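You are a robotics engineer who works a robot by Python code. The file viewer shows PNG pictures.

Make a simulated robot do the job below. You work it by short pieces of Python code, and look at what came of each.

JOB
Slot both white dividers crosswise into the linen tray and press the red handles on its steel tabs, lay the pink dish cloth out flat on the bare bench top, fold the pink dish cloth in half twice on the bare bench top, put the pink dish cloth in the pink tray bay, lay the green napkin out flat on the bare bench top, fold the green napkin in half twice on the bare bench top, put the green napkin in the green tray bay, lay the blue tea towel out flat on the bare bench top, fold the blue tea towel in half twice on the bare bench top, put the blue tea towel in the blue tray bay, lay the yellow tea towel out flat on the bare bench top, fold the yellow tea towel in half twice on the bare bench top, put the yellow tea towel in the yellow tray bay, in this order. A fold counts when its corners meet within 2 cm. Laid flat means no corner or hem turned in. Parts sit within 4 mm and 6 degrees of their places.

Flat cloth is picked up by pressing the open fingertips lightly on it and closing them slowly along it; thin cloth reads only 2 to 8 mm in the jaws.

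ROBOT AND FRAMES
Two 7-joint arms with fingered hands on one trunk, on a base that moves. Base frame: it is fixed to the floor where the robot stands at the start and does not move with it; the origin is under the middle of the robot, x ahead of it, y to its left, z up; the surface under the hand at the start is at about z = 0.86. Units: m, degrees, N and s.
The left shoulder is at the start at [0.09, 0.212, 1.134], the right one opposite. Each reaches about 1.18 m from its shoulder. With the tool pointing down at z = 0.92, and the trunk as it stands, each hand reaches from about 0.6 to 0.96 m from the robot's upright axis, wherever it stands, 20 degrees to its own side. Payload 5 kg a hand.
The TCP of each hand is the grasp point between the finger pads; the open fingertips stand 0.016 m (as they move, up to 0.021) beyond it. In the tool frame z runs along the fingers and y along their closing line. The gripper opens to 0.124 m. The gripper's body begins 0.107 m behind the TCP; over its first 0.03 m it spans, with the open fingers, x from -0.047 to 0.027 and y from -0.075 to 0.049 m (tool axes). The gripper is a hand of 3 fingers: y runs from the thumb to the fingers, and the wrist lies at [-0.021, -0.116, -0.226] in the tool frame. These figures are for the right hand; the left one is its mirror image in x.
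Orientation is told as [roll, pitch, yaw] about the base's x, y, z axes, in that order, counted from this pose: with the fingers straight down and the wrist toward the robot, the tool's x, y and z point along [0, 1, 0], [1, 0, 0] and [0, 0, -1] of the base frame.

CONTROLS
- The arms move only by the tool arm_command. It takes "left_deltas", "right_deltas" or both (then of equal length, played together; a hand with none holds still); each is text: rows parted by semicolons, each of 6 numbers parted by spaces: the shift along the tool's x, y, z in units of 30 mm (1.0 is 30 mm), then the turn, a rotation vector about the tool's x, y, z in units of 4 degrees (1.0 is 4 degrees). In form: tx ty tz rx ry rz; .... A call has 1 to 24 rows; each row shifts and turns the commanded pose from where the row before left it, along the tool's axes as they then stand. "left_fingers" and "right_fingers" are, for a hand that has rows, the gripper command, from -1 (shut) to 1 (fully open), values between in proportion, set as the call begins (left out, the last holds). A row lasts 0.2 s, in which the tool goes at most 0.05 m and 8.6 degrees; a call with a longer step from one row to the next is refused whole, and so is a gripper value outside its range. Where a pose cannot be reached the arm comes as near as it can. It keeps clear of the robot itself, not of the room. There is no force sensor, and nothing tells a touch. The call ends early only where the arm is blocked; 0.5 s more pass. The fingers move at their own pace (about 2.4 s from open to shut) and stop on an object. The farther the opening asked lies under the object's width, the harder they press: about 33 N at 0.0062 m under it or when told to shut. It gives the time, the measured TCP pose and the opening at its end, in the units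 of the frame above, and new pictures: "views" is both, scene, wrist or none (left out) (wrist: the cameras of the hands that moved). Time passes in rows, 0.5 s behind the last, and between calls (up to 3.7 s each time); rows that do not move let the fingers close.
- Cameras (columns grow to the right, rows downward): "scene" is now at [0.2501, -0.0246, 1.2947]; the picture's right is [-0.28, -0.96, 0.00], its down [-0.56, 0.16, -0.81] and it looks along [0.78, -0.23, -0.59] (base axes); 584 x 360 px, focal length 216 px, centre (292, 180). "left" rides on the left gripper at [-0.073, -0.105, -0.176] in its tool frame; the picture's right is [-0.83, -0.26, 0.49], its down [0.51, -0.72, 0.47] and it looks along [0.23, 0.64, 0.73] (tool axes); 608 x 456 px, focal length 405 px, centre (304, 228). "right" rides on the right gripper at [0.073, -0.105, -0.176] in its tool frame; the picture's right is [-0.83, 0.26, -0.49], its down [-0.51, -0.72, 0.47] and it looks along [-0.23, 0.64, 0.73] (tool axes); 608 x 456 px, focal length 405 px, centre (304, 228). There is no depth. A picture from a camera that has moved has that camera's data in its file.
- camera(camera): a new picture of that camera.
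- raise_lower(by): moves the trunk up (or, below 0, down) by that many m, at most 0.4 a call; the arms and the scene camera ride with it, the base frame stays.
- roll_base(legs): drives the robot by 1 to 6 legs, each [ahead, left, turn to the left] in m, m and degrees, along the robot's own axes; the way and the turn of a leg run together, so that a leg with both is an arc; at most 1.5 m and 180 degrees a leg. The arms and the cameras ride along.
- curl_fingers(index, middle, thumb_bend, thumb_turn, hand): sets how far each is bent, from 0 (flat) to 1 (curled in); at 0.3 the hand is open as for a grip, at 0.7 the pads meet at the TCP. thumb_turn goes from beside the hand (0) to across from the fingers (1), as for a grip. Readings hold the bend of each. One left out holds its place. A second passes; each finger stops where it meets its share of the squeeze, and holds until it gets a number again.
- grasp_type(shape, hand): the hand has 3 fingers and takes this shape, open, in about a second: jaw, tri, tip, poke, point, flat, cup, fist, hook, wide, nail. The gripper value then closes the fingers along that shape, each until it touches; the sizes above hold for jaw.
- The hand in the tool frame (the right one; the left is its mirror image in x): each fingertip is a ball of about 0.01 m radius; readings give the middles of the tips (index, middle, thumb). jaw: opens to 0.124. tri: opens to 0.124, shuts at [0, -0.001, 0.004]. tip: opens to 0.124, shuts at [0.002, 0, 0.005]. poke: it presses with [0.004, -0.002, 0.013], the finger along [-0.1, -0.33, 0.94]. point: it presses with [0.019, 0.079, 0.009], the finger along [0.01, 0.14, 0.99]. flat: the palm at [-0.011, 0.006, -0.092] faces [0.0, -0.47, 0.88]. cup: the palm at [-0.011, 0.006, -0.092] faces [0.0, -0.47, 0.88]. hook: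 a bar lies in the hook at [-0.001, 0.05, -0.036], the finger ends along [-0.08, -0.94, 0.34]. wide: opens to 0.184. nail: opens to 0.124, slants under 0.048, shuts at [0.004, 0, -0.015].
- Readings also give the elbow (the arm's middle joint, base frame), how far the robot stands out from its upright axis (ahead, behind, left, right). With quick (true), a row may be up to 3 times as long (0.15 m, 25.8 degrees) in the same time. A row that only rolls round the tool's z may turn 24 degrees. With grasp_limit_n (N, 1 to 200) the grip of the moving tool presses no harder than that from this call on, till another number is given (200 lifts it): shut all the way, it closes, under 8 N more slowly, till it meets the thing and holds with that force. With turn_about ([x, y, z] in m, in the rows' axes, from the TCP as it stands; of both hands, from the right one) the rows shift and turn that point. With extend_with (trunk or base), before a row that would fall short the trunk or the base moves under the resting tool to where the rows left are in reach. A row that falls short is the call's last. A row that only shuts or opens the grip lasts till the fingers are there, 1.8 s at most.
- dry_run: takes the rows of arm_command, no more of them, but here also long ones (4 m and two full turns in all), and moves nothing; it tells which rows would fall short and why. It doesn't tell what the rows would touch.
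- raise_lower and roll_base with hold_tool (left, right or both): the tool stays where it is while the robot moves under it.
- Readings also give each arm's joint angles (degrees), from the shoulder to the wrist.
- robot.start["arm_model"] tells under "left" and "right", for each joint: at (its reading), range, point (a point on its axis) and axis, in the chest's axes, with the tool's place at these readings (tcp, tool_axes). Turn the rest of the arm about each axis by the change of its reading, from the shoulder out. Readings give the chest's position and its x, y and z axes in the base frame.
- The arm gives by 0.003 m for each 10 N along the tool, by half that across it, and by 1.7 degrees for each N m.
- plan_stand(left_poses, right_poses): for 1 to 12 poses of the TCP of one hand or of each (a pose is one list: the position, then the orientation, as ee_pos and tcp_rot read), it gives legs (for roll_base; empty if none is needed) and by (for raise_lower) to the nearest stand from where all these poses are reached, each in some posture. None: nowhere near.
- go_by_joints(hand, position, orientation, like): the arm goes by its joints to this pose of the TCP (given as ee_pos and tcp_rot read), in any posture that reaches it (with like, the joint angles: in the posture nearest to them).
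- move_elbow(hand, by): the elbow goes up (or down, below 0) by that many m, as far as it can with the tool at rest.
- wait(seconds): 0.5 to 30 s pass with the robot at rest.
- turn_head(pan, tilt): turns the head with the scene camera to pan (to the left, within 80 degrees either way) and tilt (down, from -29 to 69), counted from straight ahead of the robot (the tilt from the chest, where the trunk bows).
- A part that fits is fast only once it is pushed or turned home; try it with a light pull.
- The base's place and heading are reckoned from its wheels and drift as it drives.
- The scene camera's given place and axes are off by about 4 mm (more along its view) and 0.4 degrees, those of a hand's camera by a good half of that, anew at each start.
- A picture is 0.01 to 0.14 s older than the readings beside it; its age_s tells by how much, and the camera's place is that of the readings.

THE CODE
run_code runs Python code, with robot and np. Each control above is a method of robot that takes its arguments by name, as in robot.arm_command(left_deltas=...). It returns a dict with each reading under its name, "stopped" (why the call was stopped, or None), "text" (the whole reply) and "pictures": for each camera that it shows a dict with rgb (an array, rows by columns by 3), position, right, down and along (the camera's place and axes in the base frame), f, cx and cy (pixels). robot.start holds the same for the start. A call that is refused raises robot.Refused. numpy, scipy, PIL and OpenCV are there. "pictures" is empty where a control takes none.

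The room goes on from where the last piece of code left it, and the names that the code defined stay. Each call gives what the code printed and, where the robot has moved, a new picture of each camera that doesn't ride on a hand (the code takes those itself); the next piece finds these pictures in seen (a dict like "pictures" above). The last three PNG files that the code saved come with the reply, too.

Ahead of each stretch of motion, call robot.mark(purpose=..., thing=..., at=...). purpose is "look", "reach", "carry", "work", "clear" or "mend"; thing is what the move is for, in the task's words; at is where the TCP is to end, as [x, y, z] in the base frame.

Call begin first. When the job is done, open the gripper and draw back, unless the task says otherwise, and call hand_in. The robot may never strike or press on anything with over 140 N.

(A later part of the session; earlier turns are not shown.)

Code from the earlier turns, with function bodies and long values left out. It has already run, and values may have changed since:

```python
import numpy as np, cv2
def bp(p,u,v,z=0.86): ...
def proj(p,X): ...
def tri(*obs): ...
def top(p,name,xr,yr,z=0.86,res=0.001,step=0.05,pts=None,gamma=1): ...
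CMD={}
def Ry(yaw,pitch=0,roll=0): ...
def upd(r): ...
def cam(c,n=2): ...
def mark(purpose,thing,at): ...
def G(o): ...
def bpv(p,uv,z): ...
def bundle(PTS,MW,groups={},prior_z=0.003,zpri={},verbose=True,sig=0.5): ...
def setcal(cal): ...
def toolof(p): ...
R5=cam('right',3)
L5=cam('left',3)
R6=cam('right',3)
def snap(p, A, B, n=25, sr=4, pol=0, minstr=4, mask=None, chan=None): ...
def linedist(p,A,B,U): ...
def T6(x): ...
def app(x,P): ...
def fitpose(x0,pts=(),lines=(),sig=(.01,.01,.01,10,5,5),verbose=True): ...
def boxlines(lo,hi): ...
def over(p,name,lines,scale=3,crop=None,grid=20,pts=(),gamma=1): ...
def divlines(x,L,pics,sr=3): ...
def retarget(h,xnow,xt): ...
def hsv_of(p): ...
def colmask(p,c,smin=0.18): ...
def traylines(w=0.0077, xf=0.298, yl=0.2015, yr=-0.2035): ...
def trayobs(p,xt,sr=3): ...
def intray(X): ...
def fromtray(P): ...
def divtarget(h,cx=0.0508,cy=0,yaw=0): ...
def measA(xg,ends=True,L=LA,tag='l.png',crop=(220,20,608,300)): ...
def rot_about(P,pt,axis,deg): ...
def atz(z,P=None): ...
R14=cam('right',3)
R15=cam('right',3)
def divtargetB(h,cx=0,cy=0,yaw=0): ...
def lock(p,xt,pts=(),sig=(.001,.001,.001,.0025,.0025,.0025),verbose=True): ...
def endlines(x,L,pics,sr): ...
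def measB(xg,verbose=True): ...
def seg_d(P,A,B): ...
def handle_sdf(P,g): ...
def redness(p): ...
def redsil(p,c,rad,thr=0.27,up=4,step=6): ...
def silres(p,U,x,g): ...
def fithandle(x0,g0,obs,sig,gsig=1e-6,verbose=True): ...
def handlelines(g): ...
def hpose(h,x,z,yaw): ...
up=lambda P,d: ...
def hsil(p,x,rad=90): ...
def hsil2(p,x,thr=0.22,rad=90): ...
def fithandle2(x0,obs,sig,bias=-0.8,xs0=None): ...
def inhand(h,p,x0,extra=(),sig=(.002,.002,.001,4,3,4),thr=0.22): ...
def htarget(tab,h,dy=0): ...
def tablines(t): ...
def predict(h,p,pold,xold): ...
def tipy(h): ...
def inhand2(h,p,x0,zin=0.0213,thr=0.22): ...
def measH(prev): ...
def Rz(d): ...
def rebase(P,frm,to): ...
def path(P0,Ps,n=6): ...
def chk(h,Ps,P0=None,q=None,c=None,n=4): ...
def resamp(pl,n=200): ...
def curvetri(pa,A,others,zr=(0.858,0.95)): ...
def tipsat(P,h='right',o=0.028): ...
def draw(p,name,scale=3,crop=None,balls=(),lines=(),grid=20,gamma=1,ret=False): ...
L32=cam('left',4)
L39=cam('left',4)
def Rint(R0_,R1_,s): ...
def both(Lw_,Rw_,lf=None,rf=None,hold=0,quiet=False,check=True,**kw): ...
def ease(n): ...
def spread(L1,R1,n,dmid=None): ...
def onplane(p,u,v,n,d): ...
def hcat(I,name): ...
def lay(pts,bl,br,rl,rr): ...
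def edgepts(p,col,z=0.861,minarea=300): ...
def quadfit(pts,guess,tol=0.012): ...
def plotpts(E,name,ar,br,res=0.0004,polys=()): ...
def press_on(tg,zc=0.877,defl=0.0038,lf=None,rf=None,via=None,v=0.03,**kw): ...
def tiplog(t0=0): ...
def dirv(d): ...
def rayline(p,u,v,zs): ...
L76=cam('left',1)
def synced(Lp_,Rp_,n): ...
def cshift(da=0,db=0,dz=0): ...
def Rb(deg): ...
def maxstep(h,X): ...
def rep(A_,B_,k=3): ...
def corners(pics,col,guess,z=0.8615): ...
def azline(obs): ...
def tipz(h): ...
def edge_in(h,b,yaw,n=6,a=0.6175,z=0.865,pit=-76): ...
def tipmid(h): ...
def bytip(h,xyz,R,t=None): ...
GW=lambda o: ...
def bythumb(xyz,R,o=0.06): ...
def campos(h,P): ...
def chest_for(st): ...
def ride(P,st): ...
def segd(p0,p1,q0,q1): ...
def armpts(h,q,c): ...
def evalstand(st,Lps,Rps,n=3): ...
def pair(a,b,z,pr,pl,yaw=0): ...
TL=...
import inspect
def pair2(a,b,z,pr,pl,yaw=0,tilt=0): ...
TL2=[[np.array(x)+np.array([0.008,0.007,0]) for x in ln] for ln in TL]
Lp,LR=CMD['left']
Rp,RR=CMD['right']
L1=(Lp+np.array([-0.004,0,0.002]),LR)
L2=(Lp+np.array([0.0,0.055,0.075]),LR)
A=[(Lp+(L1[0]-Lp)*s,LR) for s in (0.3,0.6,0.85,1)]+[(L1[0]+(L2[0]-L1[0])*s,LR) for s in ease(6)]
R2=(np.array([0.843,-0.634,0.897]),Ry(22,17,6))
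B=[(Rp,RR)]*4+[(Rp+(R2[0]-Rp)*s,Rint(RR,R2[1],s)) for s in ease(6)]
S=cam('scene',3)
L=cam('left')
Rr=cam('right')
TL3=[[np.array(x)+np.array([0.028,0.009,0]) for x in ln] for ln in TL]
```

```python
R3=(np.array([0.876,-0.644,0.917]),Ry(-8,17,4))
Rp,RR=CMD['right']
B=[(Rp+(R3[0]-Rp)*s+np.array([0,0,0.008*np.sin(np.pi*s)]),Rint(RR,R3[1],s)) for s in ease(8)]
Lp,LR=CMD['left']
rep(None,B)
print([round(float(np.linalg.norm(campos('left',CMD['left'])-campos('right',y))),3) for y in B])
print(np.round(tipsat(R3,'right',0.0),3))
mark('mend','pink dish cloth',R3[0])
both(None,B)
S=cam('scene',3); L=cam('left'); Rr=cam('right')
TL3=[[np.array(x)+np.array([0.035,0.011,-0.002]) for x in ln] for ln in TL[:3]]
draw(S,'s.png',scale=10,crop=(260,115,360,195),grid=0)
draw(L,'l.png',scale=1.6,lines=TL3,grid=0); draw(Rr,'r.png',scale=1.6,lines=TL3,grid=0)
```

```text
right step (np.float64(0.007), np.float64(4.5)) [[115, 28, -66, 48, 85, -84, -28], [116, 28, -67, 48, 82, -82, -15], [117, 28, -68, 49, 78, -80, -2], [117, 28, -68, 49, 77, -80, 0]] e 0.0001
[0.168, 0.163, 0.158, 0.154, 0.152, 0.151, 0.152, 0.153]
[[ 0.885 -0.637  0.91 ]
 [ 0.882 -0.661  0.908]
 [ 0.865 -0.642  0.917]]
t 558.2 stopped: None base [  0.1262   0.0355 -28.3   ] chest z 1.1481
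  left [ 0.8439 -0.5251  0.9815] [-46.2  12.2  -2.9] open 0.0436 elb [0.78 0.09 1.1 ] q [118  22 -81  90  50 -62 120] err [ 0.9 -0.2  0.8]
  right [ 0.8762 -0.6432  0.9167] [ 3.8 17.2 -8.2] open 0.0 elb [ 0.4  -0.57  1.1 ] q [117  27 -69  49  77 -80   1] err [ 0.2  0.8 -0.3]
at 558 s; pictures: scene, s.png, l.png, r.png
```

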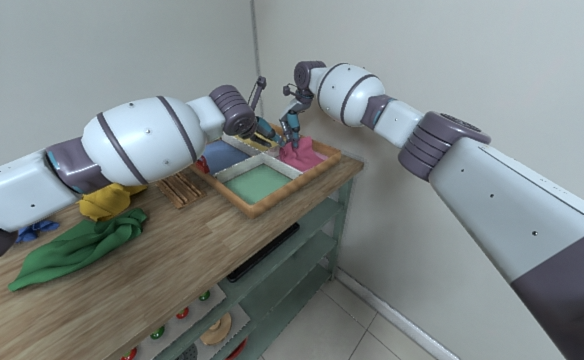

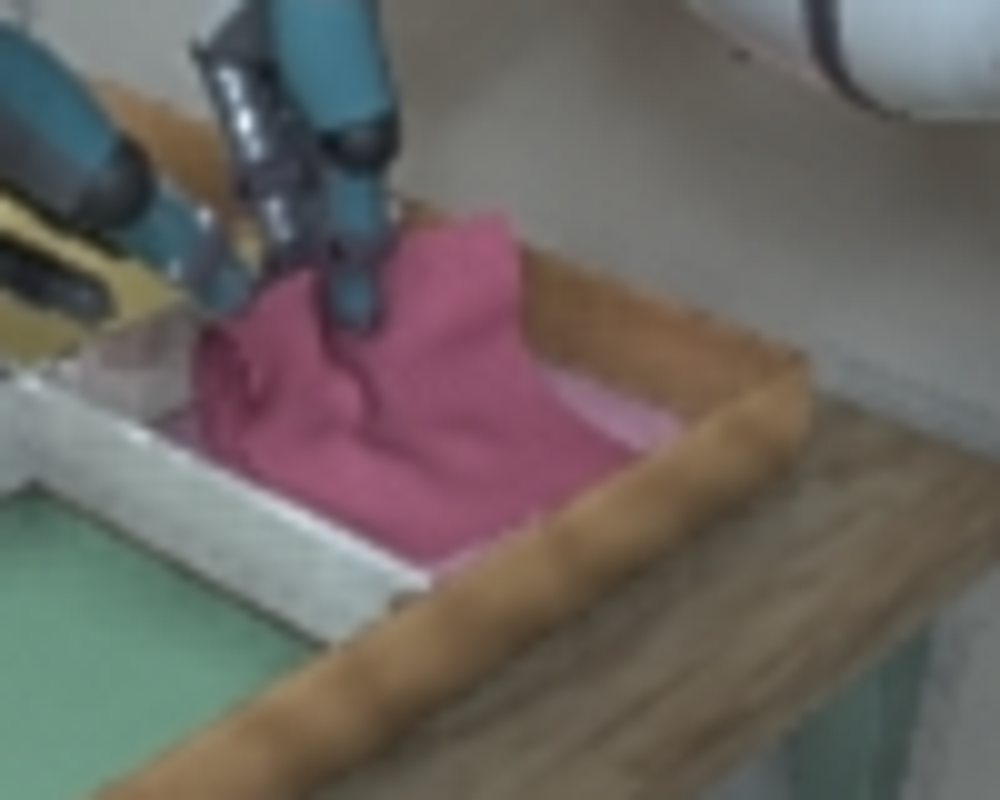

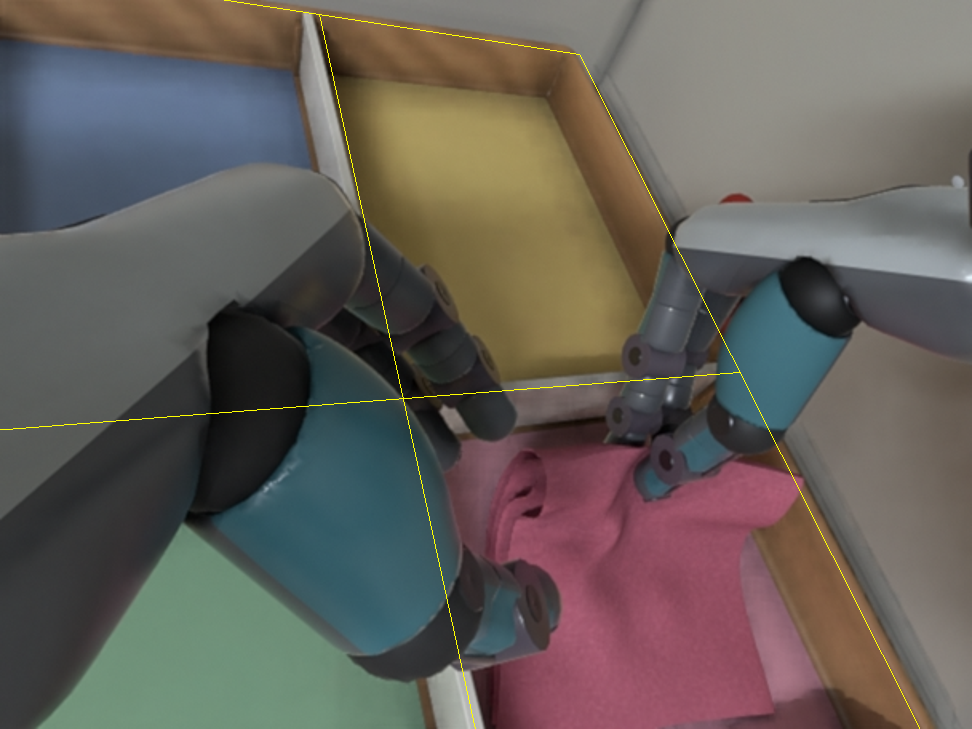

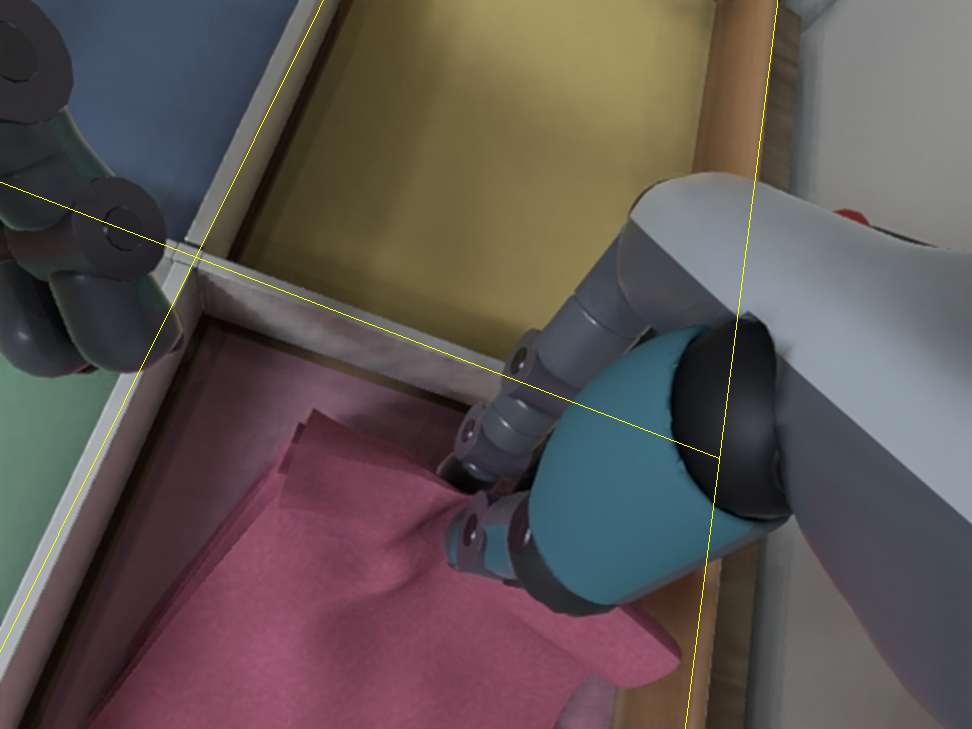

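```python
print('wing',tri((S,260+50.5,115+21.5),(Rr,680/1.6,657/1.6)),tri((L,802/1.6,480/1.6),(Rr,680/1.6,657/1.6)))
print('wing bulge',tri((L,775/1.6,525/1.6),(Rr,630/1.6,687/1.6)))
print('left top',tri((L,530/1.6,451/1.6),(Rr,314/1.6,409/1.6)))
print('left tip',tri((L,533/1.6,517/1.6),(Rr,279/1.6,506/1.6)))
print('hem R',np.round(bp(L,773/1.6,714/1.6,0.871),3),'side',np.round(bp(L,741/1.6,570/1.6,0.875),3))
draw(L,'l.png',scale=5,crop=(290,250,510,400),grid=20,gamma=0.8)
draw(Rr,'r.png',scale=4,crop=(140,230,440,456),grid=20,gamma=0.8)
```

```text
wing (array([ 0.8444, -0.7056,  0.9393]), [array([ 0.1, -0. ]), array([-0.5, -0.4])]) (array([ 0.8443, -0.7067,  0.9382]), [array([0.1, 0. ]), array([-0.1, -0.1])])
wing bulge (array([ 0.832 , -0.7126,  0.9039]), [array([0.7, 0.4]), array([-0.5, -1.2])])
left top (array([ 0.8846, -0.5788,  0.9176]), [array([-0.1, -0.3]), array([-0. ,  0.4])])
left tip (array([ 0.8567, -0.579 ,  0.9018]), [array([1.1, 1.7]), array([-0.1, -2.9])])
hem R [ 0.751 -0.69   0.871] side [ 0.818 -0.704  0.875]
at 558 s; pictures: l.png, r.png
```

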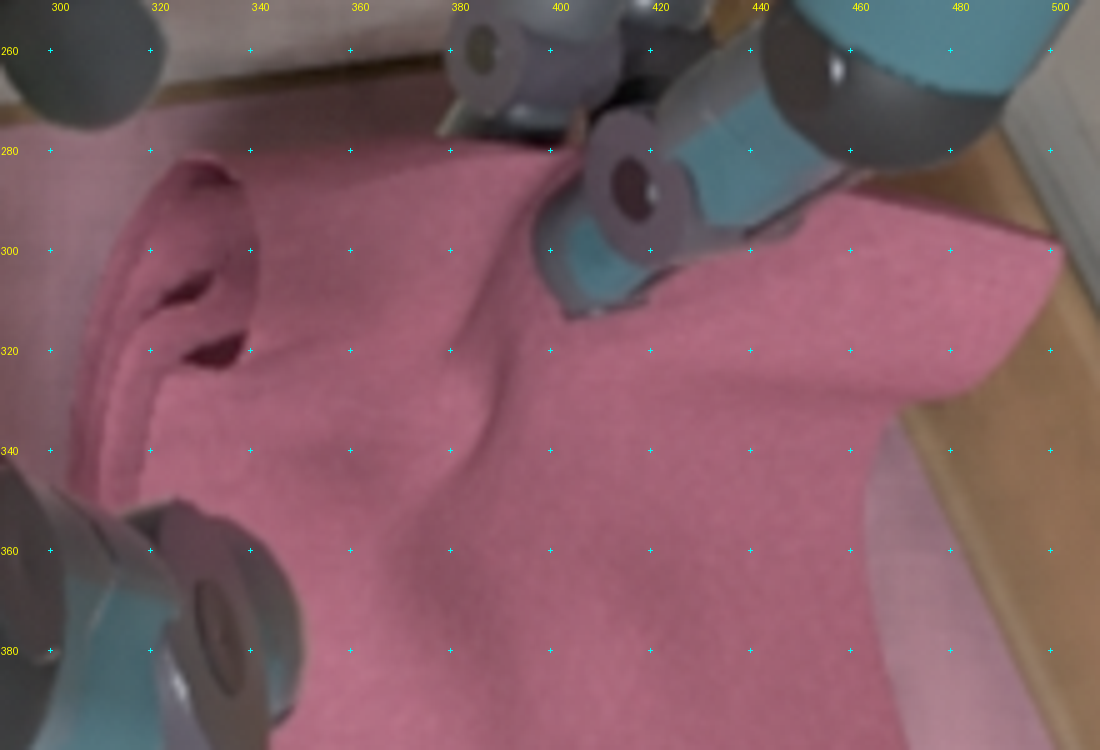

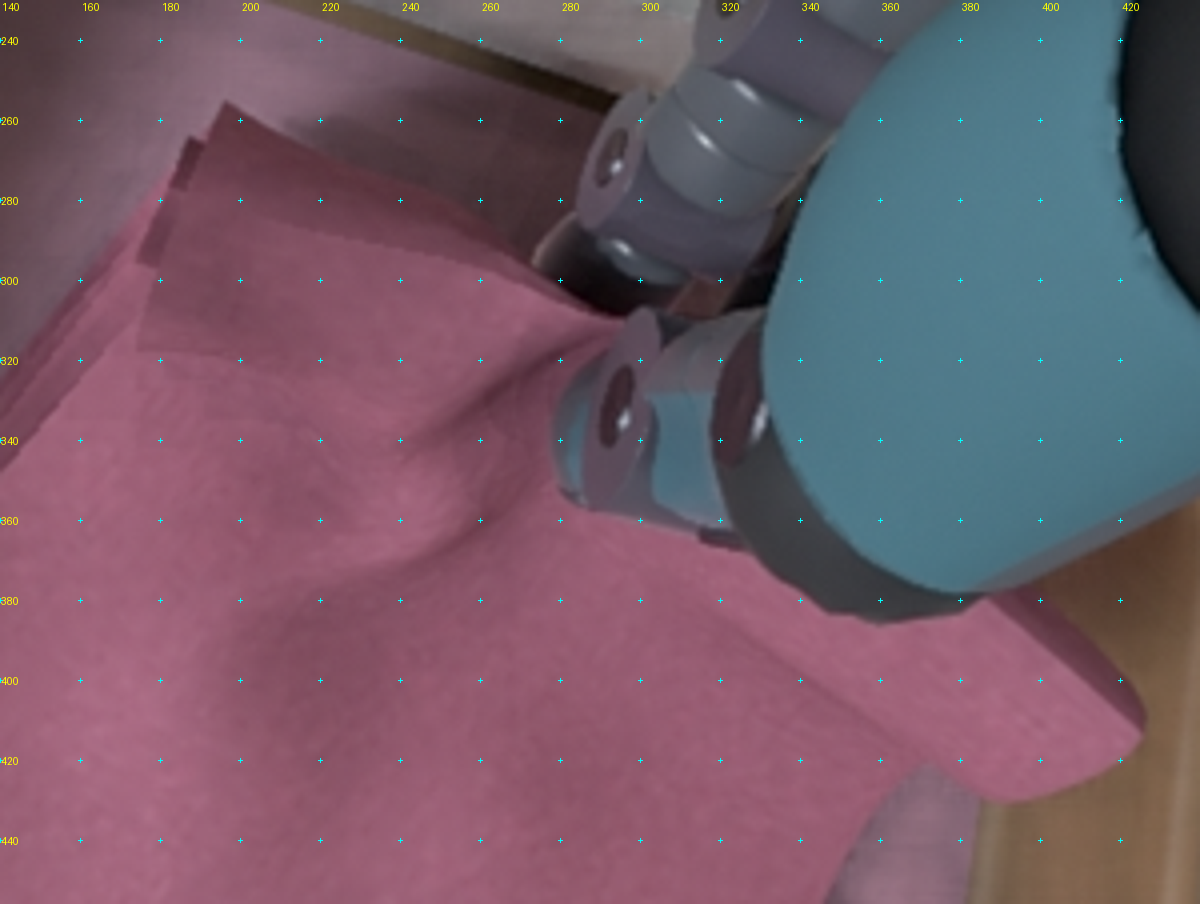

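```python
Rp,RR=CMD['right']; R4=Ry(2,14,4)
offs=[(0,0),(0.001,0.002),(0.002,0.007),(0.004,0.015),(0.008,0.028),(0.011,0.046),(0.010,0.066),(0.005,0.084),(0.0,0.095)]
B=[(Rp+np.array([da,0,dz]),Rint(RR,R4,min(1,(i+1)/4))) for i,(da,dz) in enumerate(offs)]
rep(None,B)
mark('clear','pink dish cloth',B[-1][0])
both(None,B,rf=G(0.045))
S=cam('scene',3); L=cam('left'); Rr=cam('right')
draw(S,'s.png',scale=10,crop=(260,115,360,195),grid=0)
draw(L,'l.png',scale=1.6,lines=TL3,grid=0); draw(Rr,'r.png',scale=1.6,lines=TL3,grid=0)
```

```text
right step (np.float64(0.02), np.float64(2.6)) [[117, 28, -68, 49, 78, -79, -2], [117, 27, -67, 48, 80, -79, -11], [121, 25, -67, 44, 81, -82, -12], [123, 27, -66, 46, 81, -84, -11]] e 0.0002
t 560.6 stopped: None base [  0.1262   0.0355 -28.3   ] chest z 1.1484
  left [ 0.8439 -0.5251  0.9813] [-46.2  12.2  -2.9] open 0.0436 elb [0.78 0.09 1.1 ] q [118  22 -81  90  50 -62 120] err [ 0.9 -0.2  0.6]
  right [ 0.8774 -0.6418  1.0118] [ 4.  13.8  1.9] open 0.0453 elb [ 0.41 -0.56  1.14] q [123  27 -66  47  81 -84 -10] err [ 1.4  2.2 -0.2]
at 561 s; pictures: scene, s.png, l.png, r.png
```

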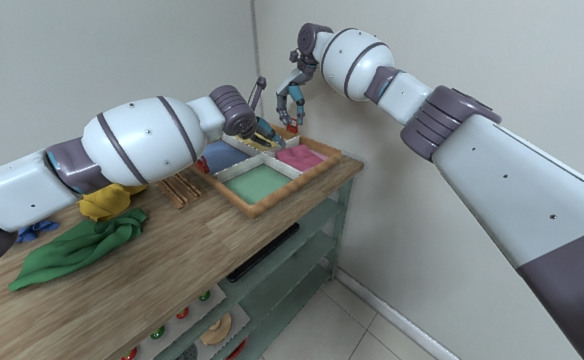

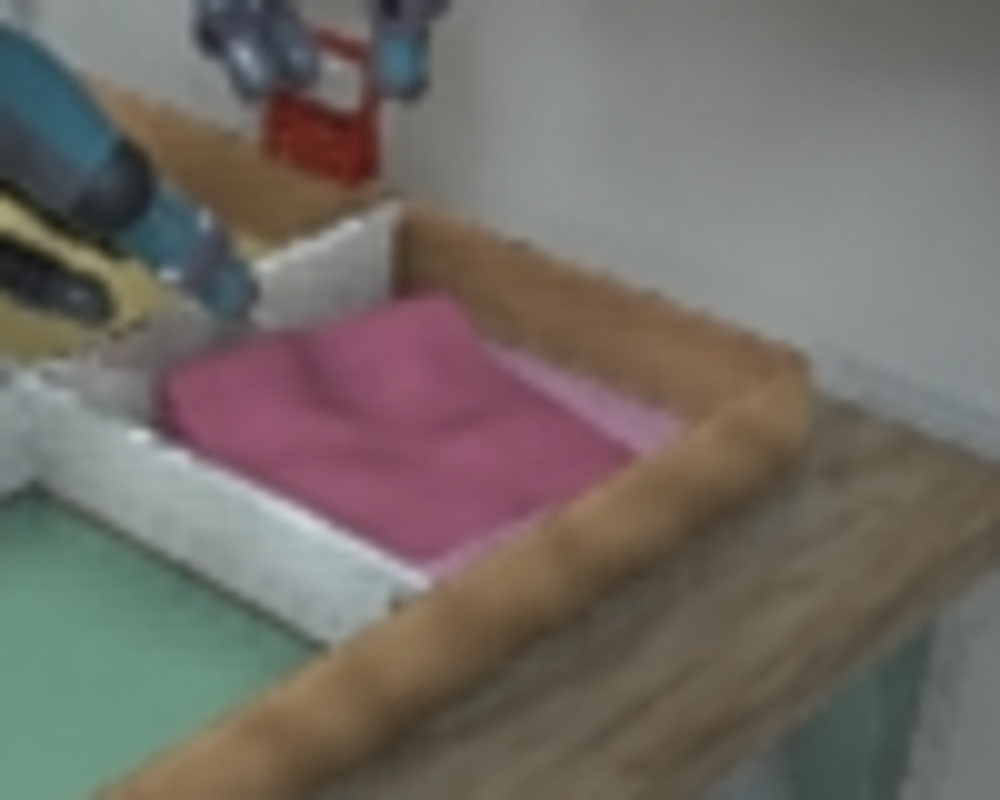

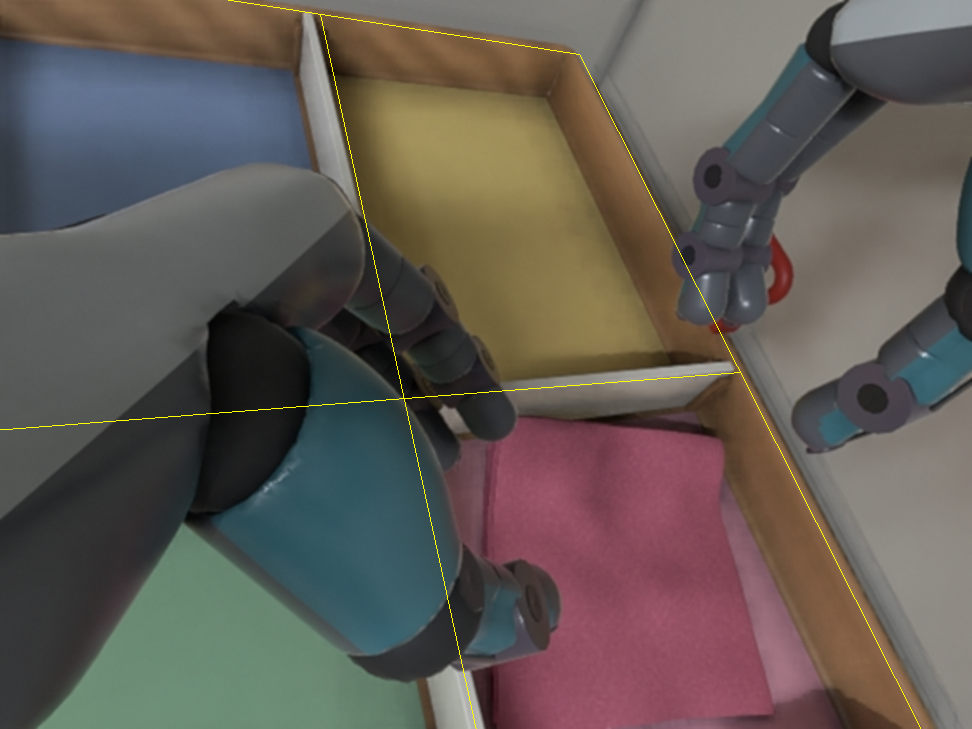

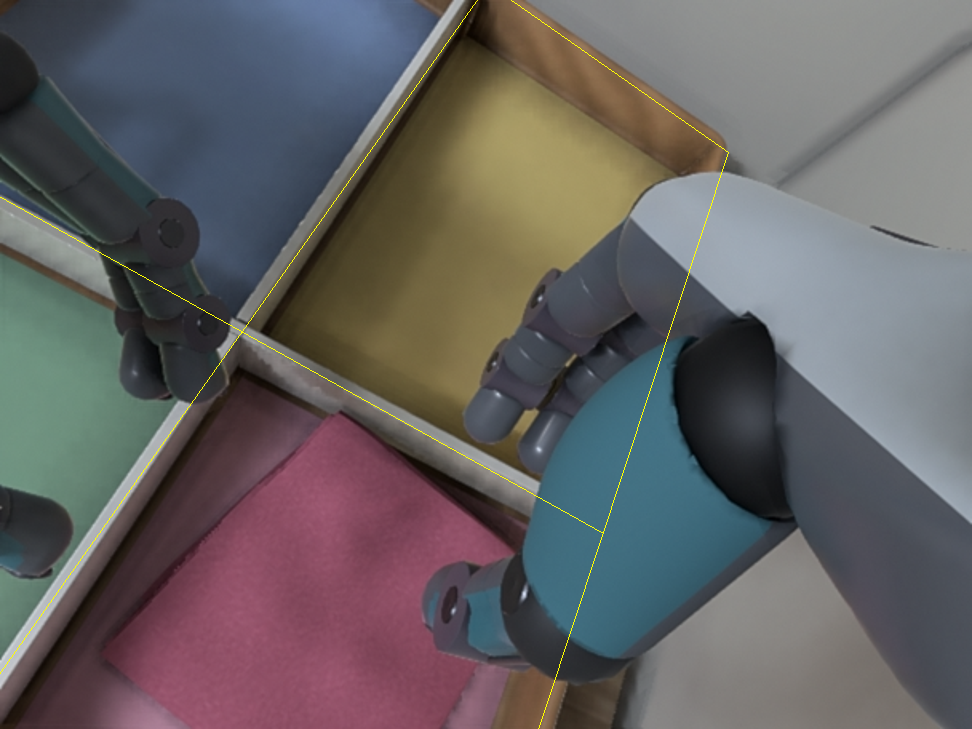

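```python
Rr=cam('right',4); L=cam('left',4); S=cam('scene',8)
PINKFIN=(S,L,Rr)
I1=draw(Rr,'',scale=4,crop=(40,240,240,456),grid=0,gamma=0.7,ret=True)
I2=draw(L,'',scale=4,crop=(280,240,500,456),grid=0,gamma=0.7,ret=True)
hcat([I1,I2],'w.png')
print([np.round(bp(Rr,u/1.6,v/1.6,0.872),3) for u,v in [(103,654),(338,412)]],[np.round(bp(L,u/1.6,v/1.6,0.872),3) for u,v in [(773,714),(722,438)]])
draw(S,'s.png',scale=8,crop=(0,160,180,300),grid=20,gamma=0.7)
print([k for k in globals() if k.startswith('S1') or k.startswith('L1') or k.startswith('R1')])
```

```text
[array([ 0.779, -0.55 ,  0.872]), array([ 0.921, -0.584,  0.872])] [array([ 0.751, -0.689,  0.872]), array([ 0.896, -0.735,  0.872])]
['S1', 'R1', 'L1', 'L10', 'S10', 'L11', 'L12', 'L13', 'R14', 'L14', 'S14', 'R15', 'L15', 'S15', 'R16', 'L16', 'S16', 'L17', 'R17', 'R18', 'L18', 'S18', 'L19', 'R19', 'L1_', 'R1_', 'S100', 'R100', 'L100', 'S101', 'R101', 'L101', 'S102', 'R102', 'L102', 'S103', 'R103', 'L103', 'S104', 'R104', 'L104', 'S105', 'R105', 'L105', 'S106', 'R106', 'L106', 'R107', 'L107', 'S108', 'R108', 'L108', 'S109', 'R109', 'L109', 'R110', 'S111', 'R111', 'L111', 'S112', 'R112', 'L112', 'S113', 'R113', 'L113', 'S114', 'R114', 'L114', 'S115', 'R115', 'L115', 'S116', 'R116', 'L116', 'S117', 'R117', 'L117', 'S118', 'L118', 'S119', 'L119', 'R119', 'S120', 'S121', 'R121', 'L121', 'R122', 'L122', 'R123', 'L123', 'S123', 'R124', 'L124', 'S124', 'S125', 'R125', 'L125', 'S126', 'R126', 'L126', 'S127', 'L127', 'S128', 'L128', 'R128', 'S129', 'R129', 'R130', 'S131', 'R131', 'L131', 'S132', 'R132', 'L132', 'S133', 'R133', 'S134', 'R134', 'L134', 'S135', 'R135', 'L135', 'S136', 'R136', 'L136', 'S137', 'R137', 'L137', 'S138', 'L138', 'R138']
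at 561 s; pictures: w.png, s.png
```

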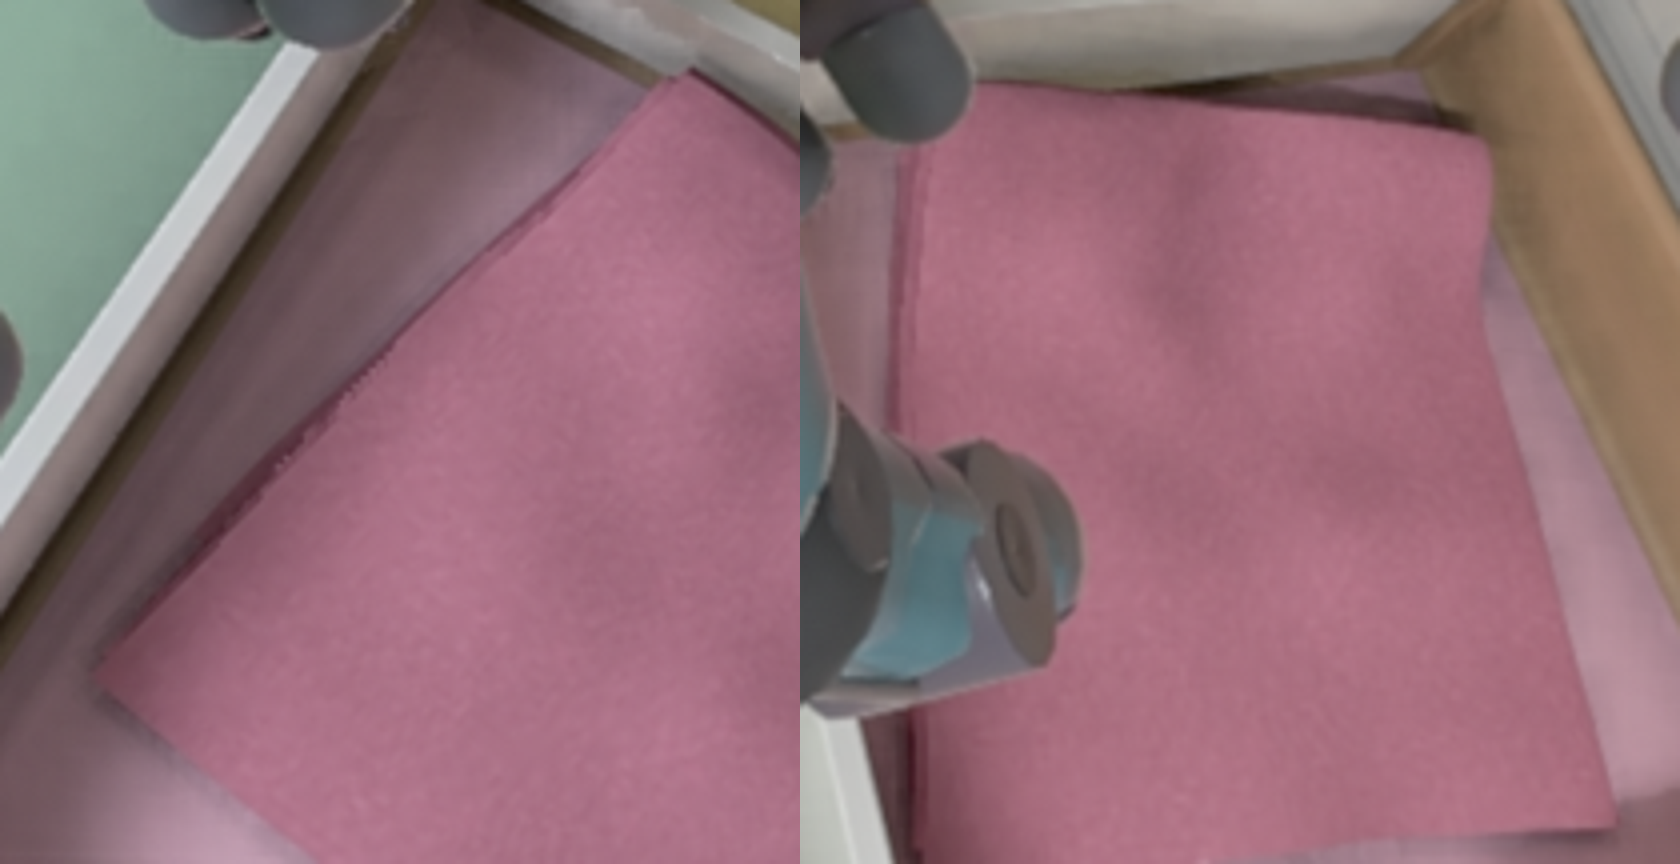

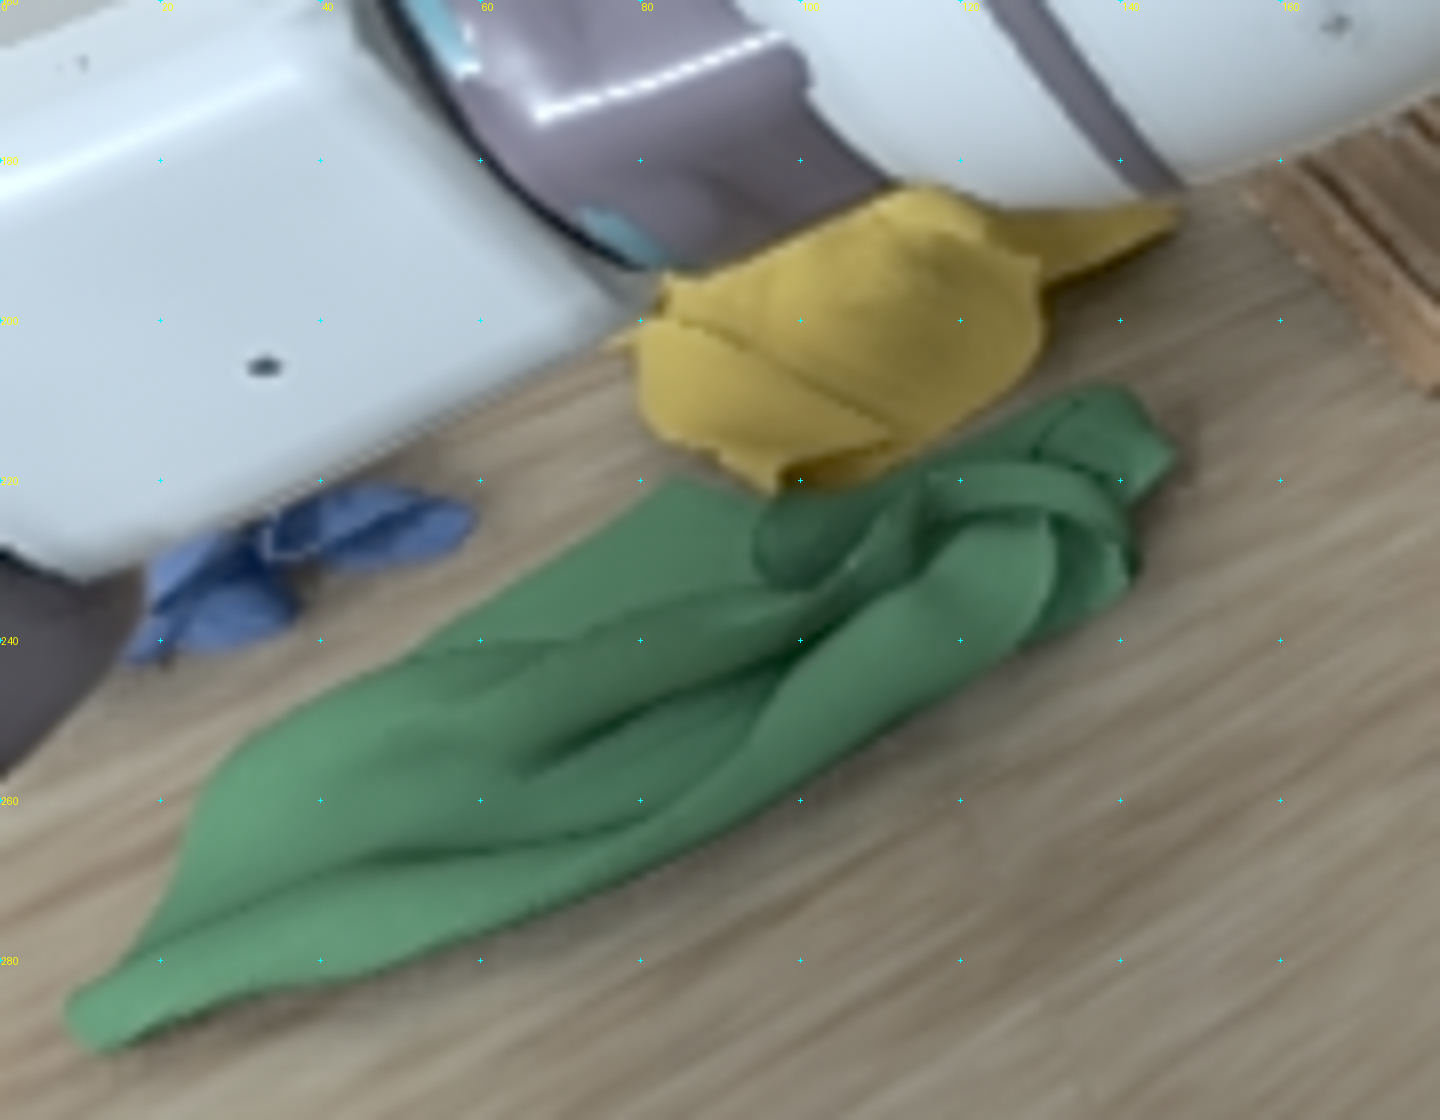

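```python
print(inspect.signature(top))
for uv in [(10,288),(84,219.5),(28,255),(146,216),(141,233),(50,242)]: print(uv,np.round(bp(S,*uv,0.866),3))
# which stored pictures see the green heap best
cands=[]
for k,v in list(globals().items()):
    if isinstance(v,dict) and 'rgb' in v and 'position' in v:
        try:
            X=np.array([0.93,0.03,0.87]); d=(X-v['position'])@v['along']
            if d<0.05: continue
            u_,v_=np.array(proj(v,X)).ravel()[:2]; H_,W_=v['rgb'].shape[:2]
            if 30<u_<W_-30 and 20<v_<H_-20:
                m=colmask(v,'green') if True else None
                cands.append((int(m.sum()),k,round(v['f']/d),np.round(v['position'],2).tolist()))
        except Exception as e: pass
for c in sorted(cands,reverse=True)[:25]: print(c)
```

```text
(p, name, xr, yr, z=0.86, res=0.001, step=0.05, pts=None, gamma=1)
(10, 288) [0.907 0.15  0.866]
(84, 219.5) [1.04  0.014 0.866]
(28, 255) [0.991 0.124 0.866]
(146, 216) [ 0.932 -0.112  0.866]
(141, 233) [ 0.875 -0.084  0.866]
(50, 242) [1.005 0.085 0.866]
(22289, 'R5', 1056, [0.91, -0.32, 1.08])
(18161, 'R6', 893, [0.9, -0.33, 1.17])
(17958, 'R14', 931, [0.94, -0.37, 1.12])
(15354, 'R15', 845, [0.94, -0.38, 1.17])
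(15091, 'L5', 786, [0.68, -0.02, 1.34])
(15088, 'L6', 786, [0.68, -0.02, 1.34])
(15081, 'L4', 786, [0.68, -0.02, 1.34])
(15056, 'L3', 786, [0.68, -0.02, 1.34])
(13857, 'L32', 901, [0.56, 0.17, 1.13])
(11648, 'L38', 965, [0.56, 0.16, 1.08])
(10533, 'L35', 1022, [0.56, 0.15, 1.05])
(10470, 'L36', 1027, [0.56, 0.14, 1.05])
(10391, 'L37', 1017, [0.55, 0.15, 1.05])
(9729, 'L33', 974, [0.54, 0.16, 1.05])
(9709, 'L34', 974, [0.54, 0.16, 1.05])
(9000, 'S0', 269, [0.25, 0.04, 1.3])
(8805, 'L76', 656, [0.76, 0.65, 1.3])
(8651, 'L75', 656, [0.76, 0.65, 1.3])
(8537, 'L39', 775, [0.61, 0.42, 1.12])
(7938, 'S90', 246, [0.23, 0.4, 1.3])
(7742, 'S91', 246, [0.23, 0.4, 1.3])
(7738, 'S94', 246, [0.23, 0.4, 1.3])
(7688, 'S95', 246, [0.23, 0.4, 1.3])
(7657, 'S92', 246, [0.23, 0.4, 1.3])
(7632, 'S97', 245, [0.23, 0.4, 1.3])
at 561 s; pictures: none, as the robot has not moved
```

```python
hcat([draw(L5,'',scale=1.5,grid=40,gamma=0.7,ret=True),draw(R6,'',scale=1.5,grid=40,gamma=0.7,ret=True)],'a.png')
hcat([draw(L32,'',scale=1.5,grid=40,gamma=0.7,ret=True),draw(L76,'',scale=1.5,grid=40,gamma=0.7,ret=True)],'b.png')
hcat([draw(R5,'',scale=1.5,grid=40,gamma=0.7,ret=True),draw(L39,'',scale=1.5,grid=40,gamma=0.7,ret=True)],'c.png')
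```

```text
at 561 s; pictures: a.png, b.png, c.png
```

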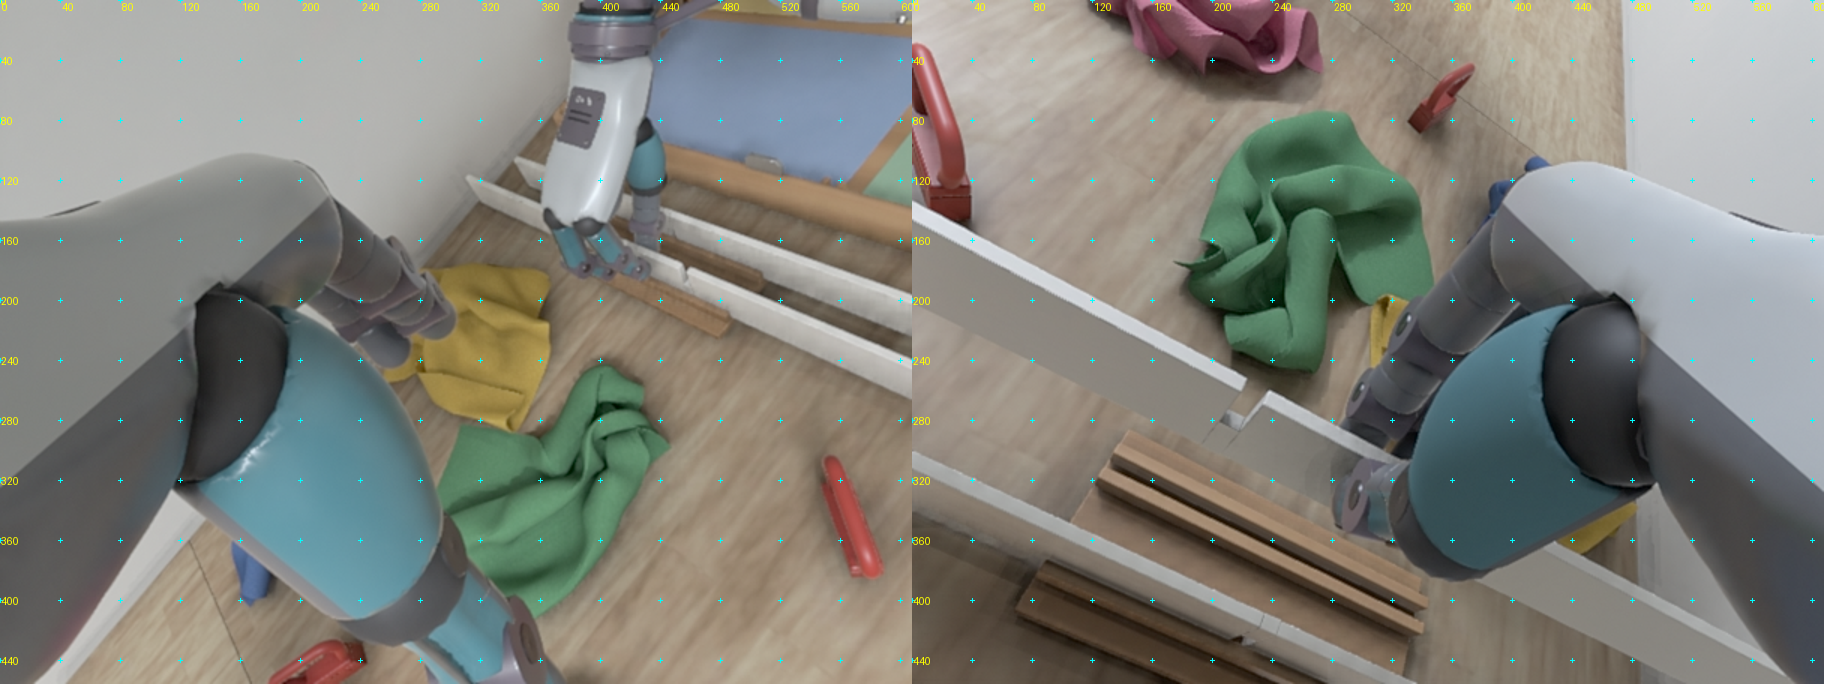

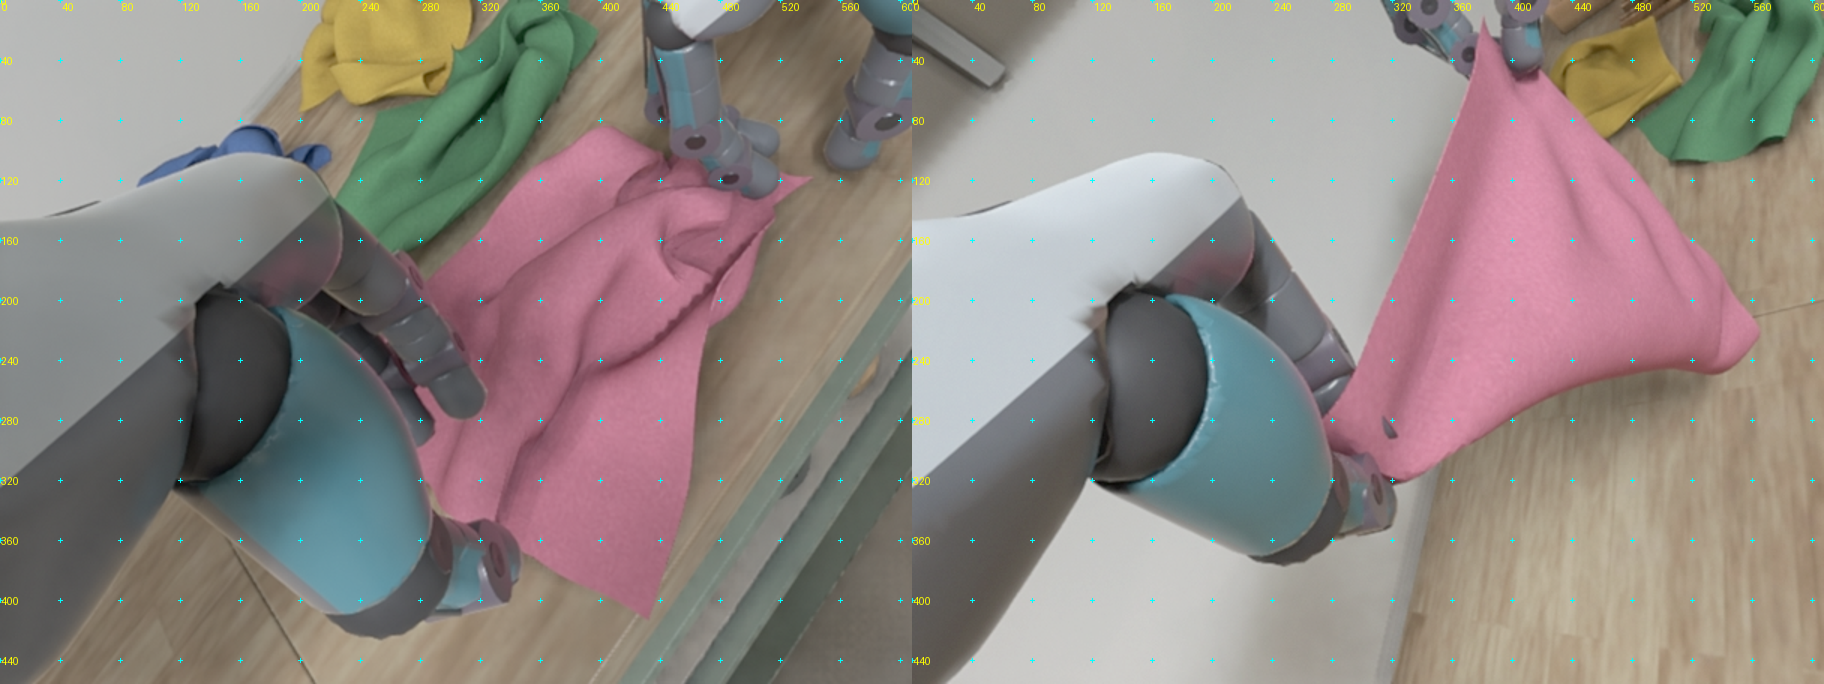

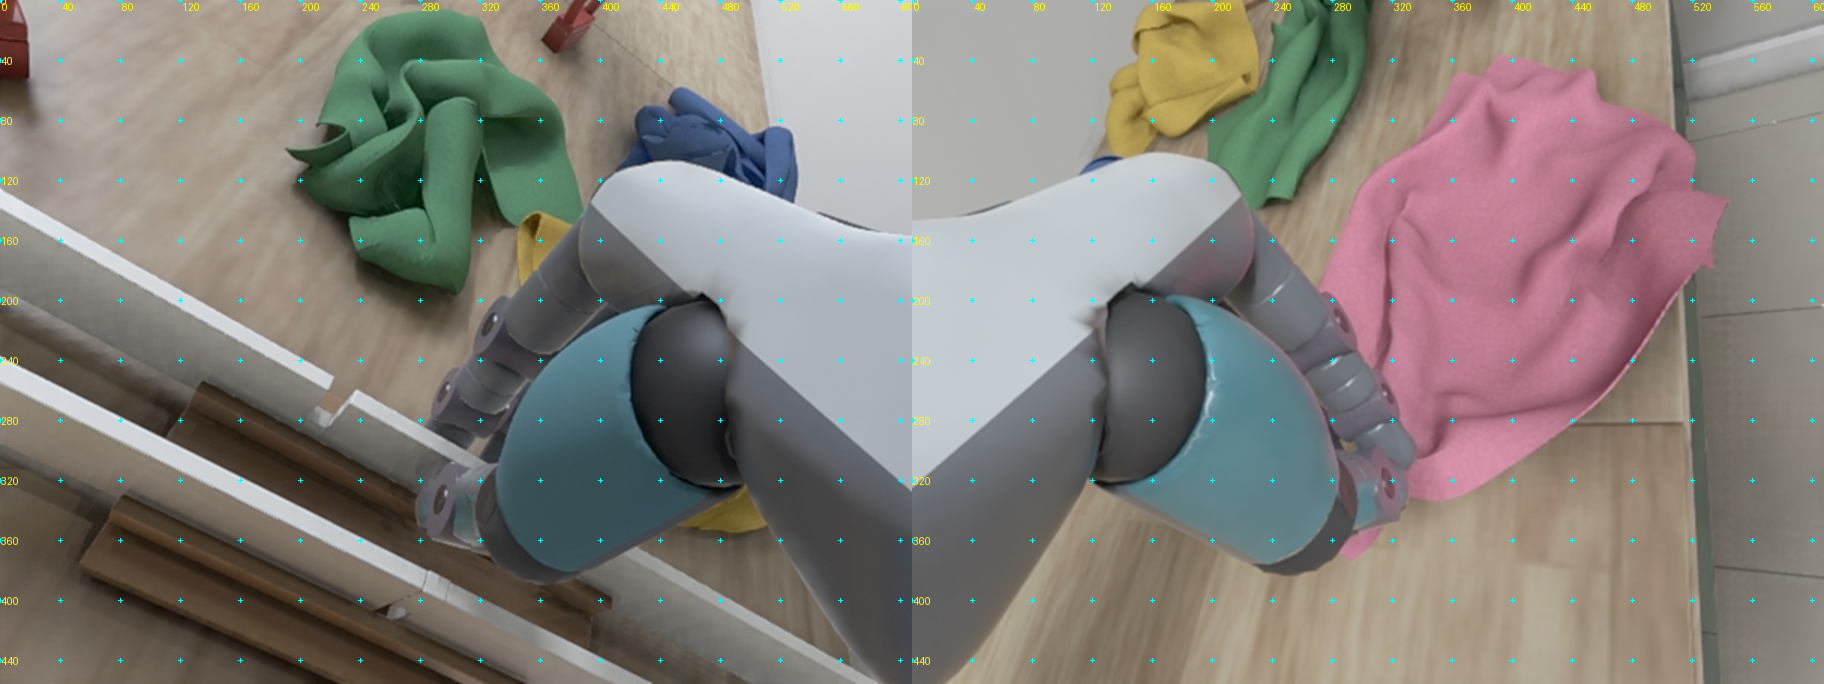

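```python
hcat([draw(R5,'',scale=4,crop=(175,0,405,210),grid=20,gamma=0.6,ret=True),draw(R6,'',scale=4.2,crop=(160,60,370,260),grid=20,gamma=0.6,ret=True)],'a.png')
hcat([draw(L5,'',scale=4.5,crop=(270,225,470,420),grid=20,gamma=0.6,ret=True),draw(L76,'',scale=6.5,crop=(470,0,608,135),grid=20,gamma=0.6,ret=True)],'b.png')
hcat([draw(R14,'',scale=1.5,grid=40,gamma=0.7,ret=True),draw(R15,'',scale=1.5,grid=40,gamma=0.7,ret=True)],'c.png')
```

```text
at 561 s; pictures: a.png, b.png, c.png
```

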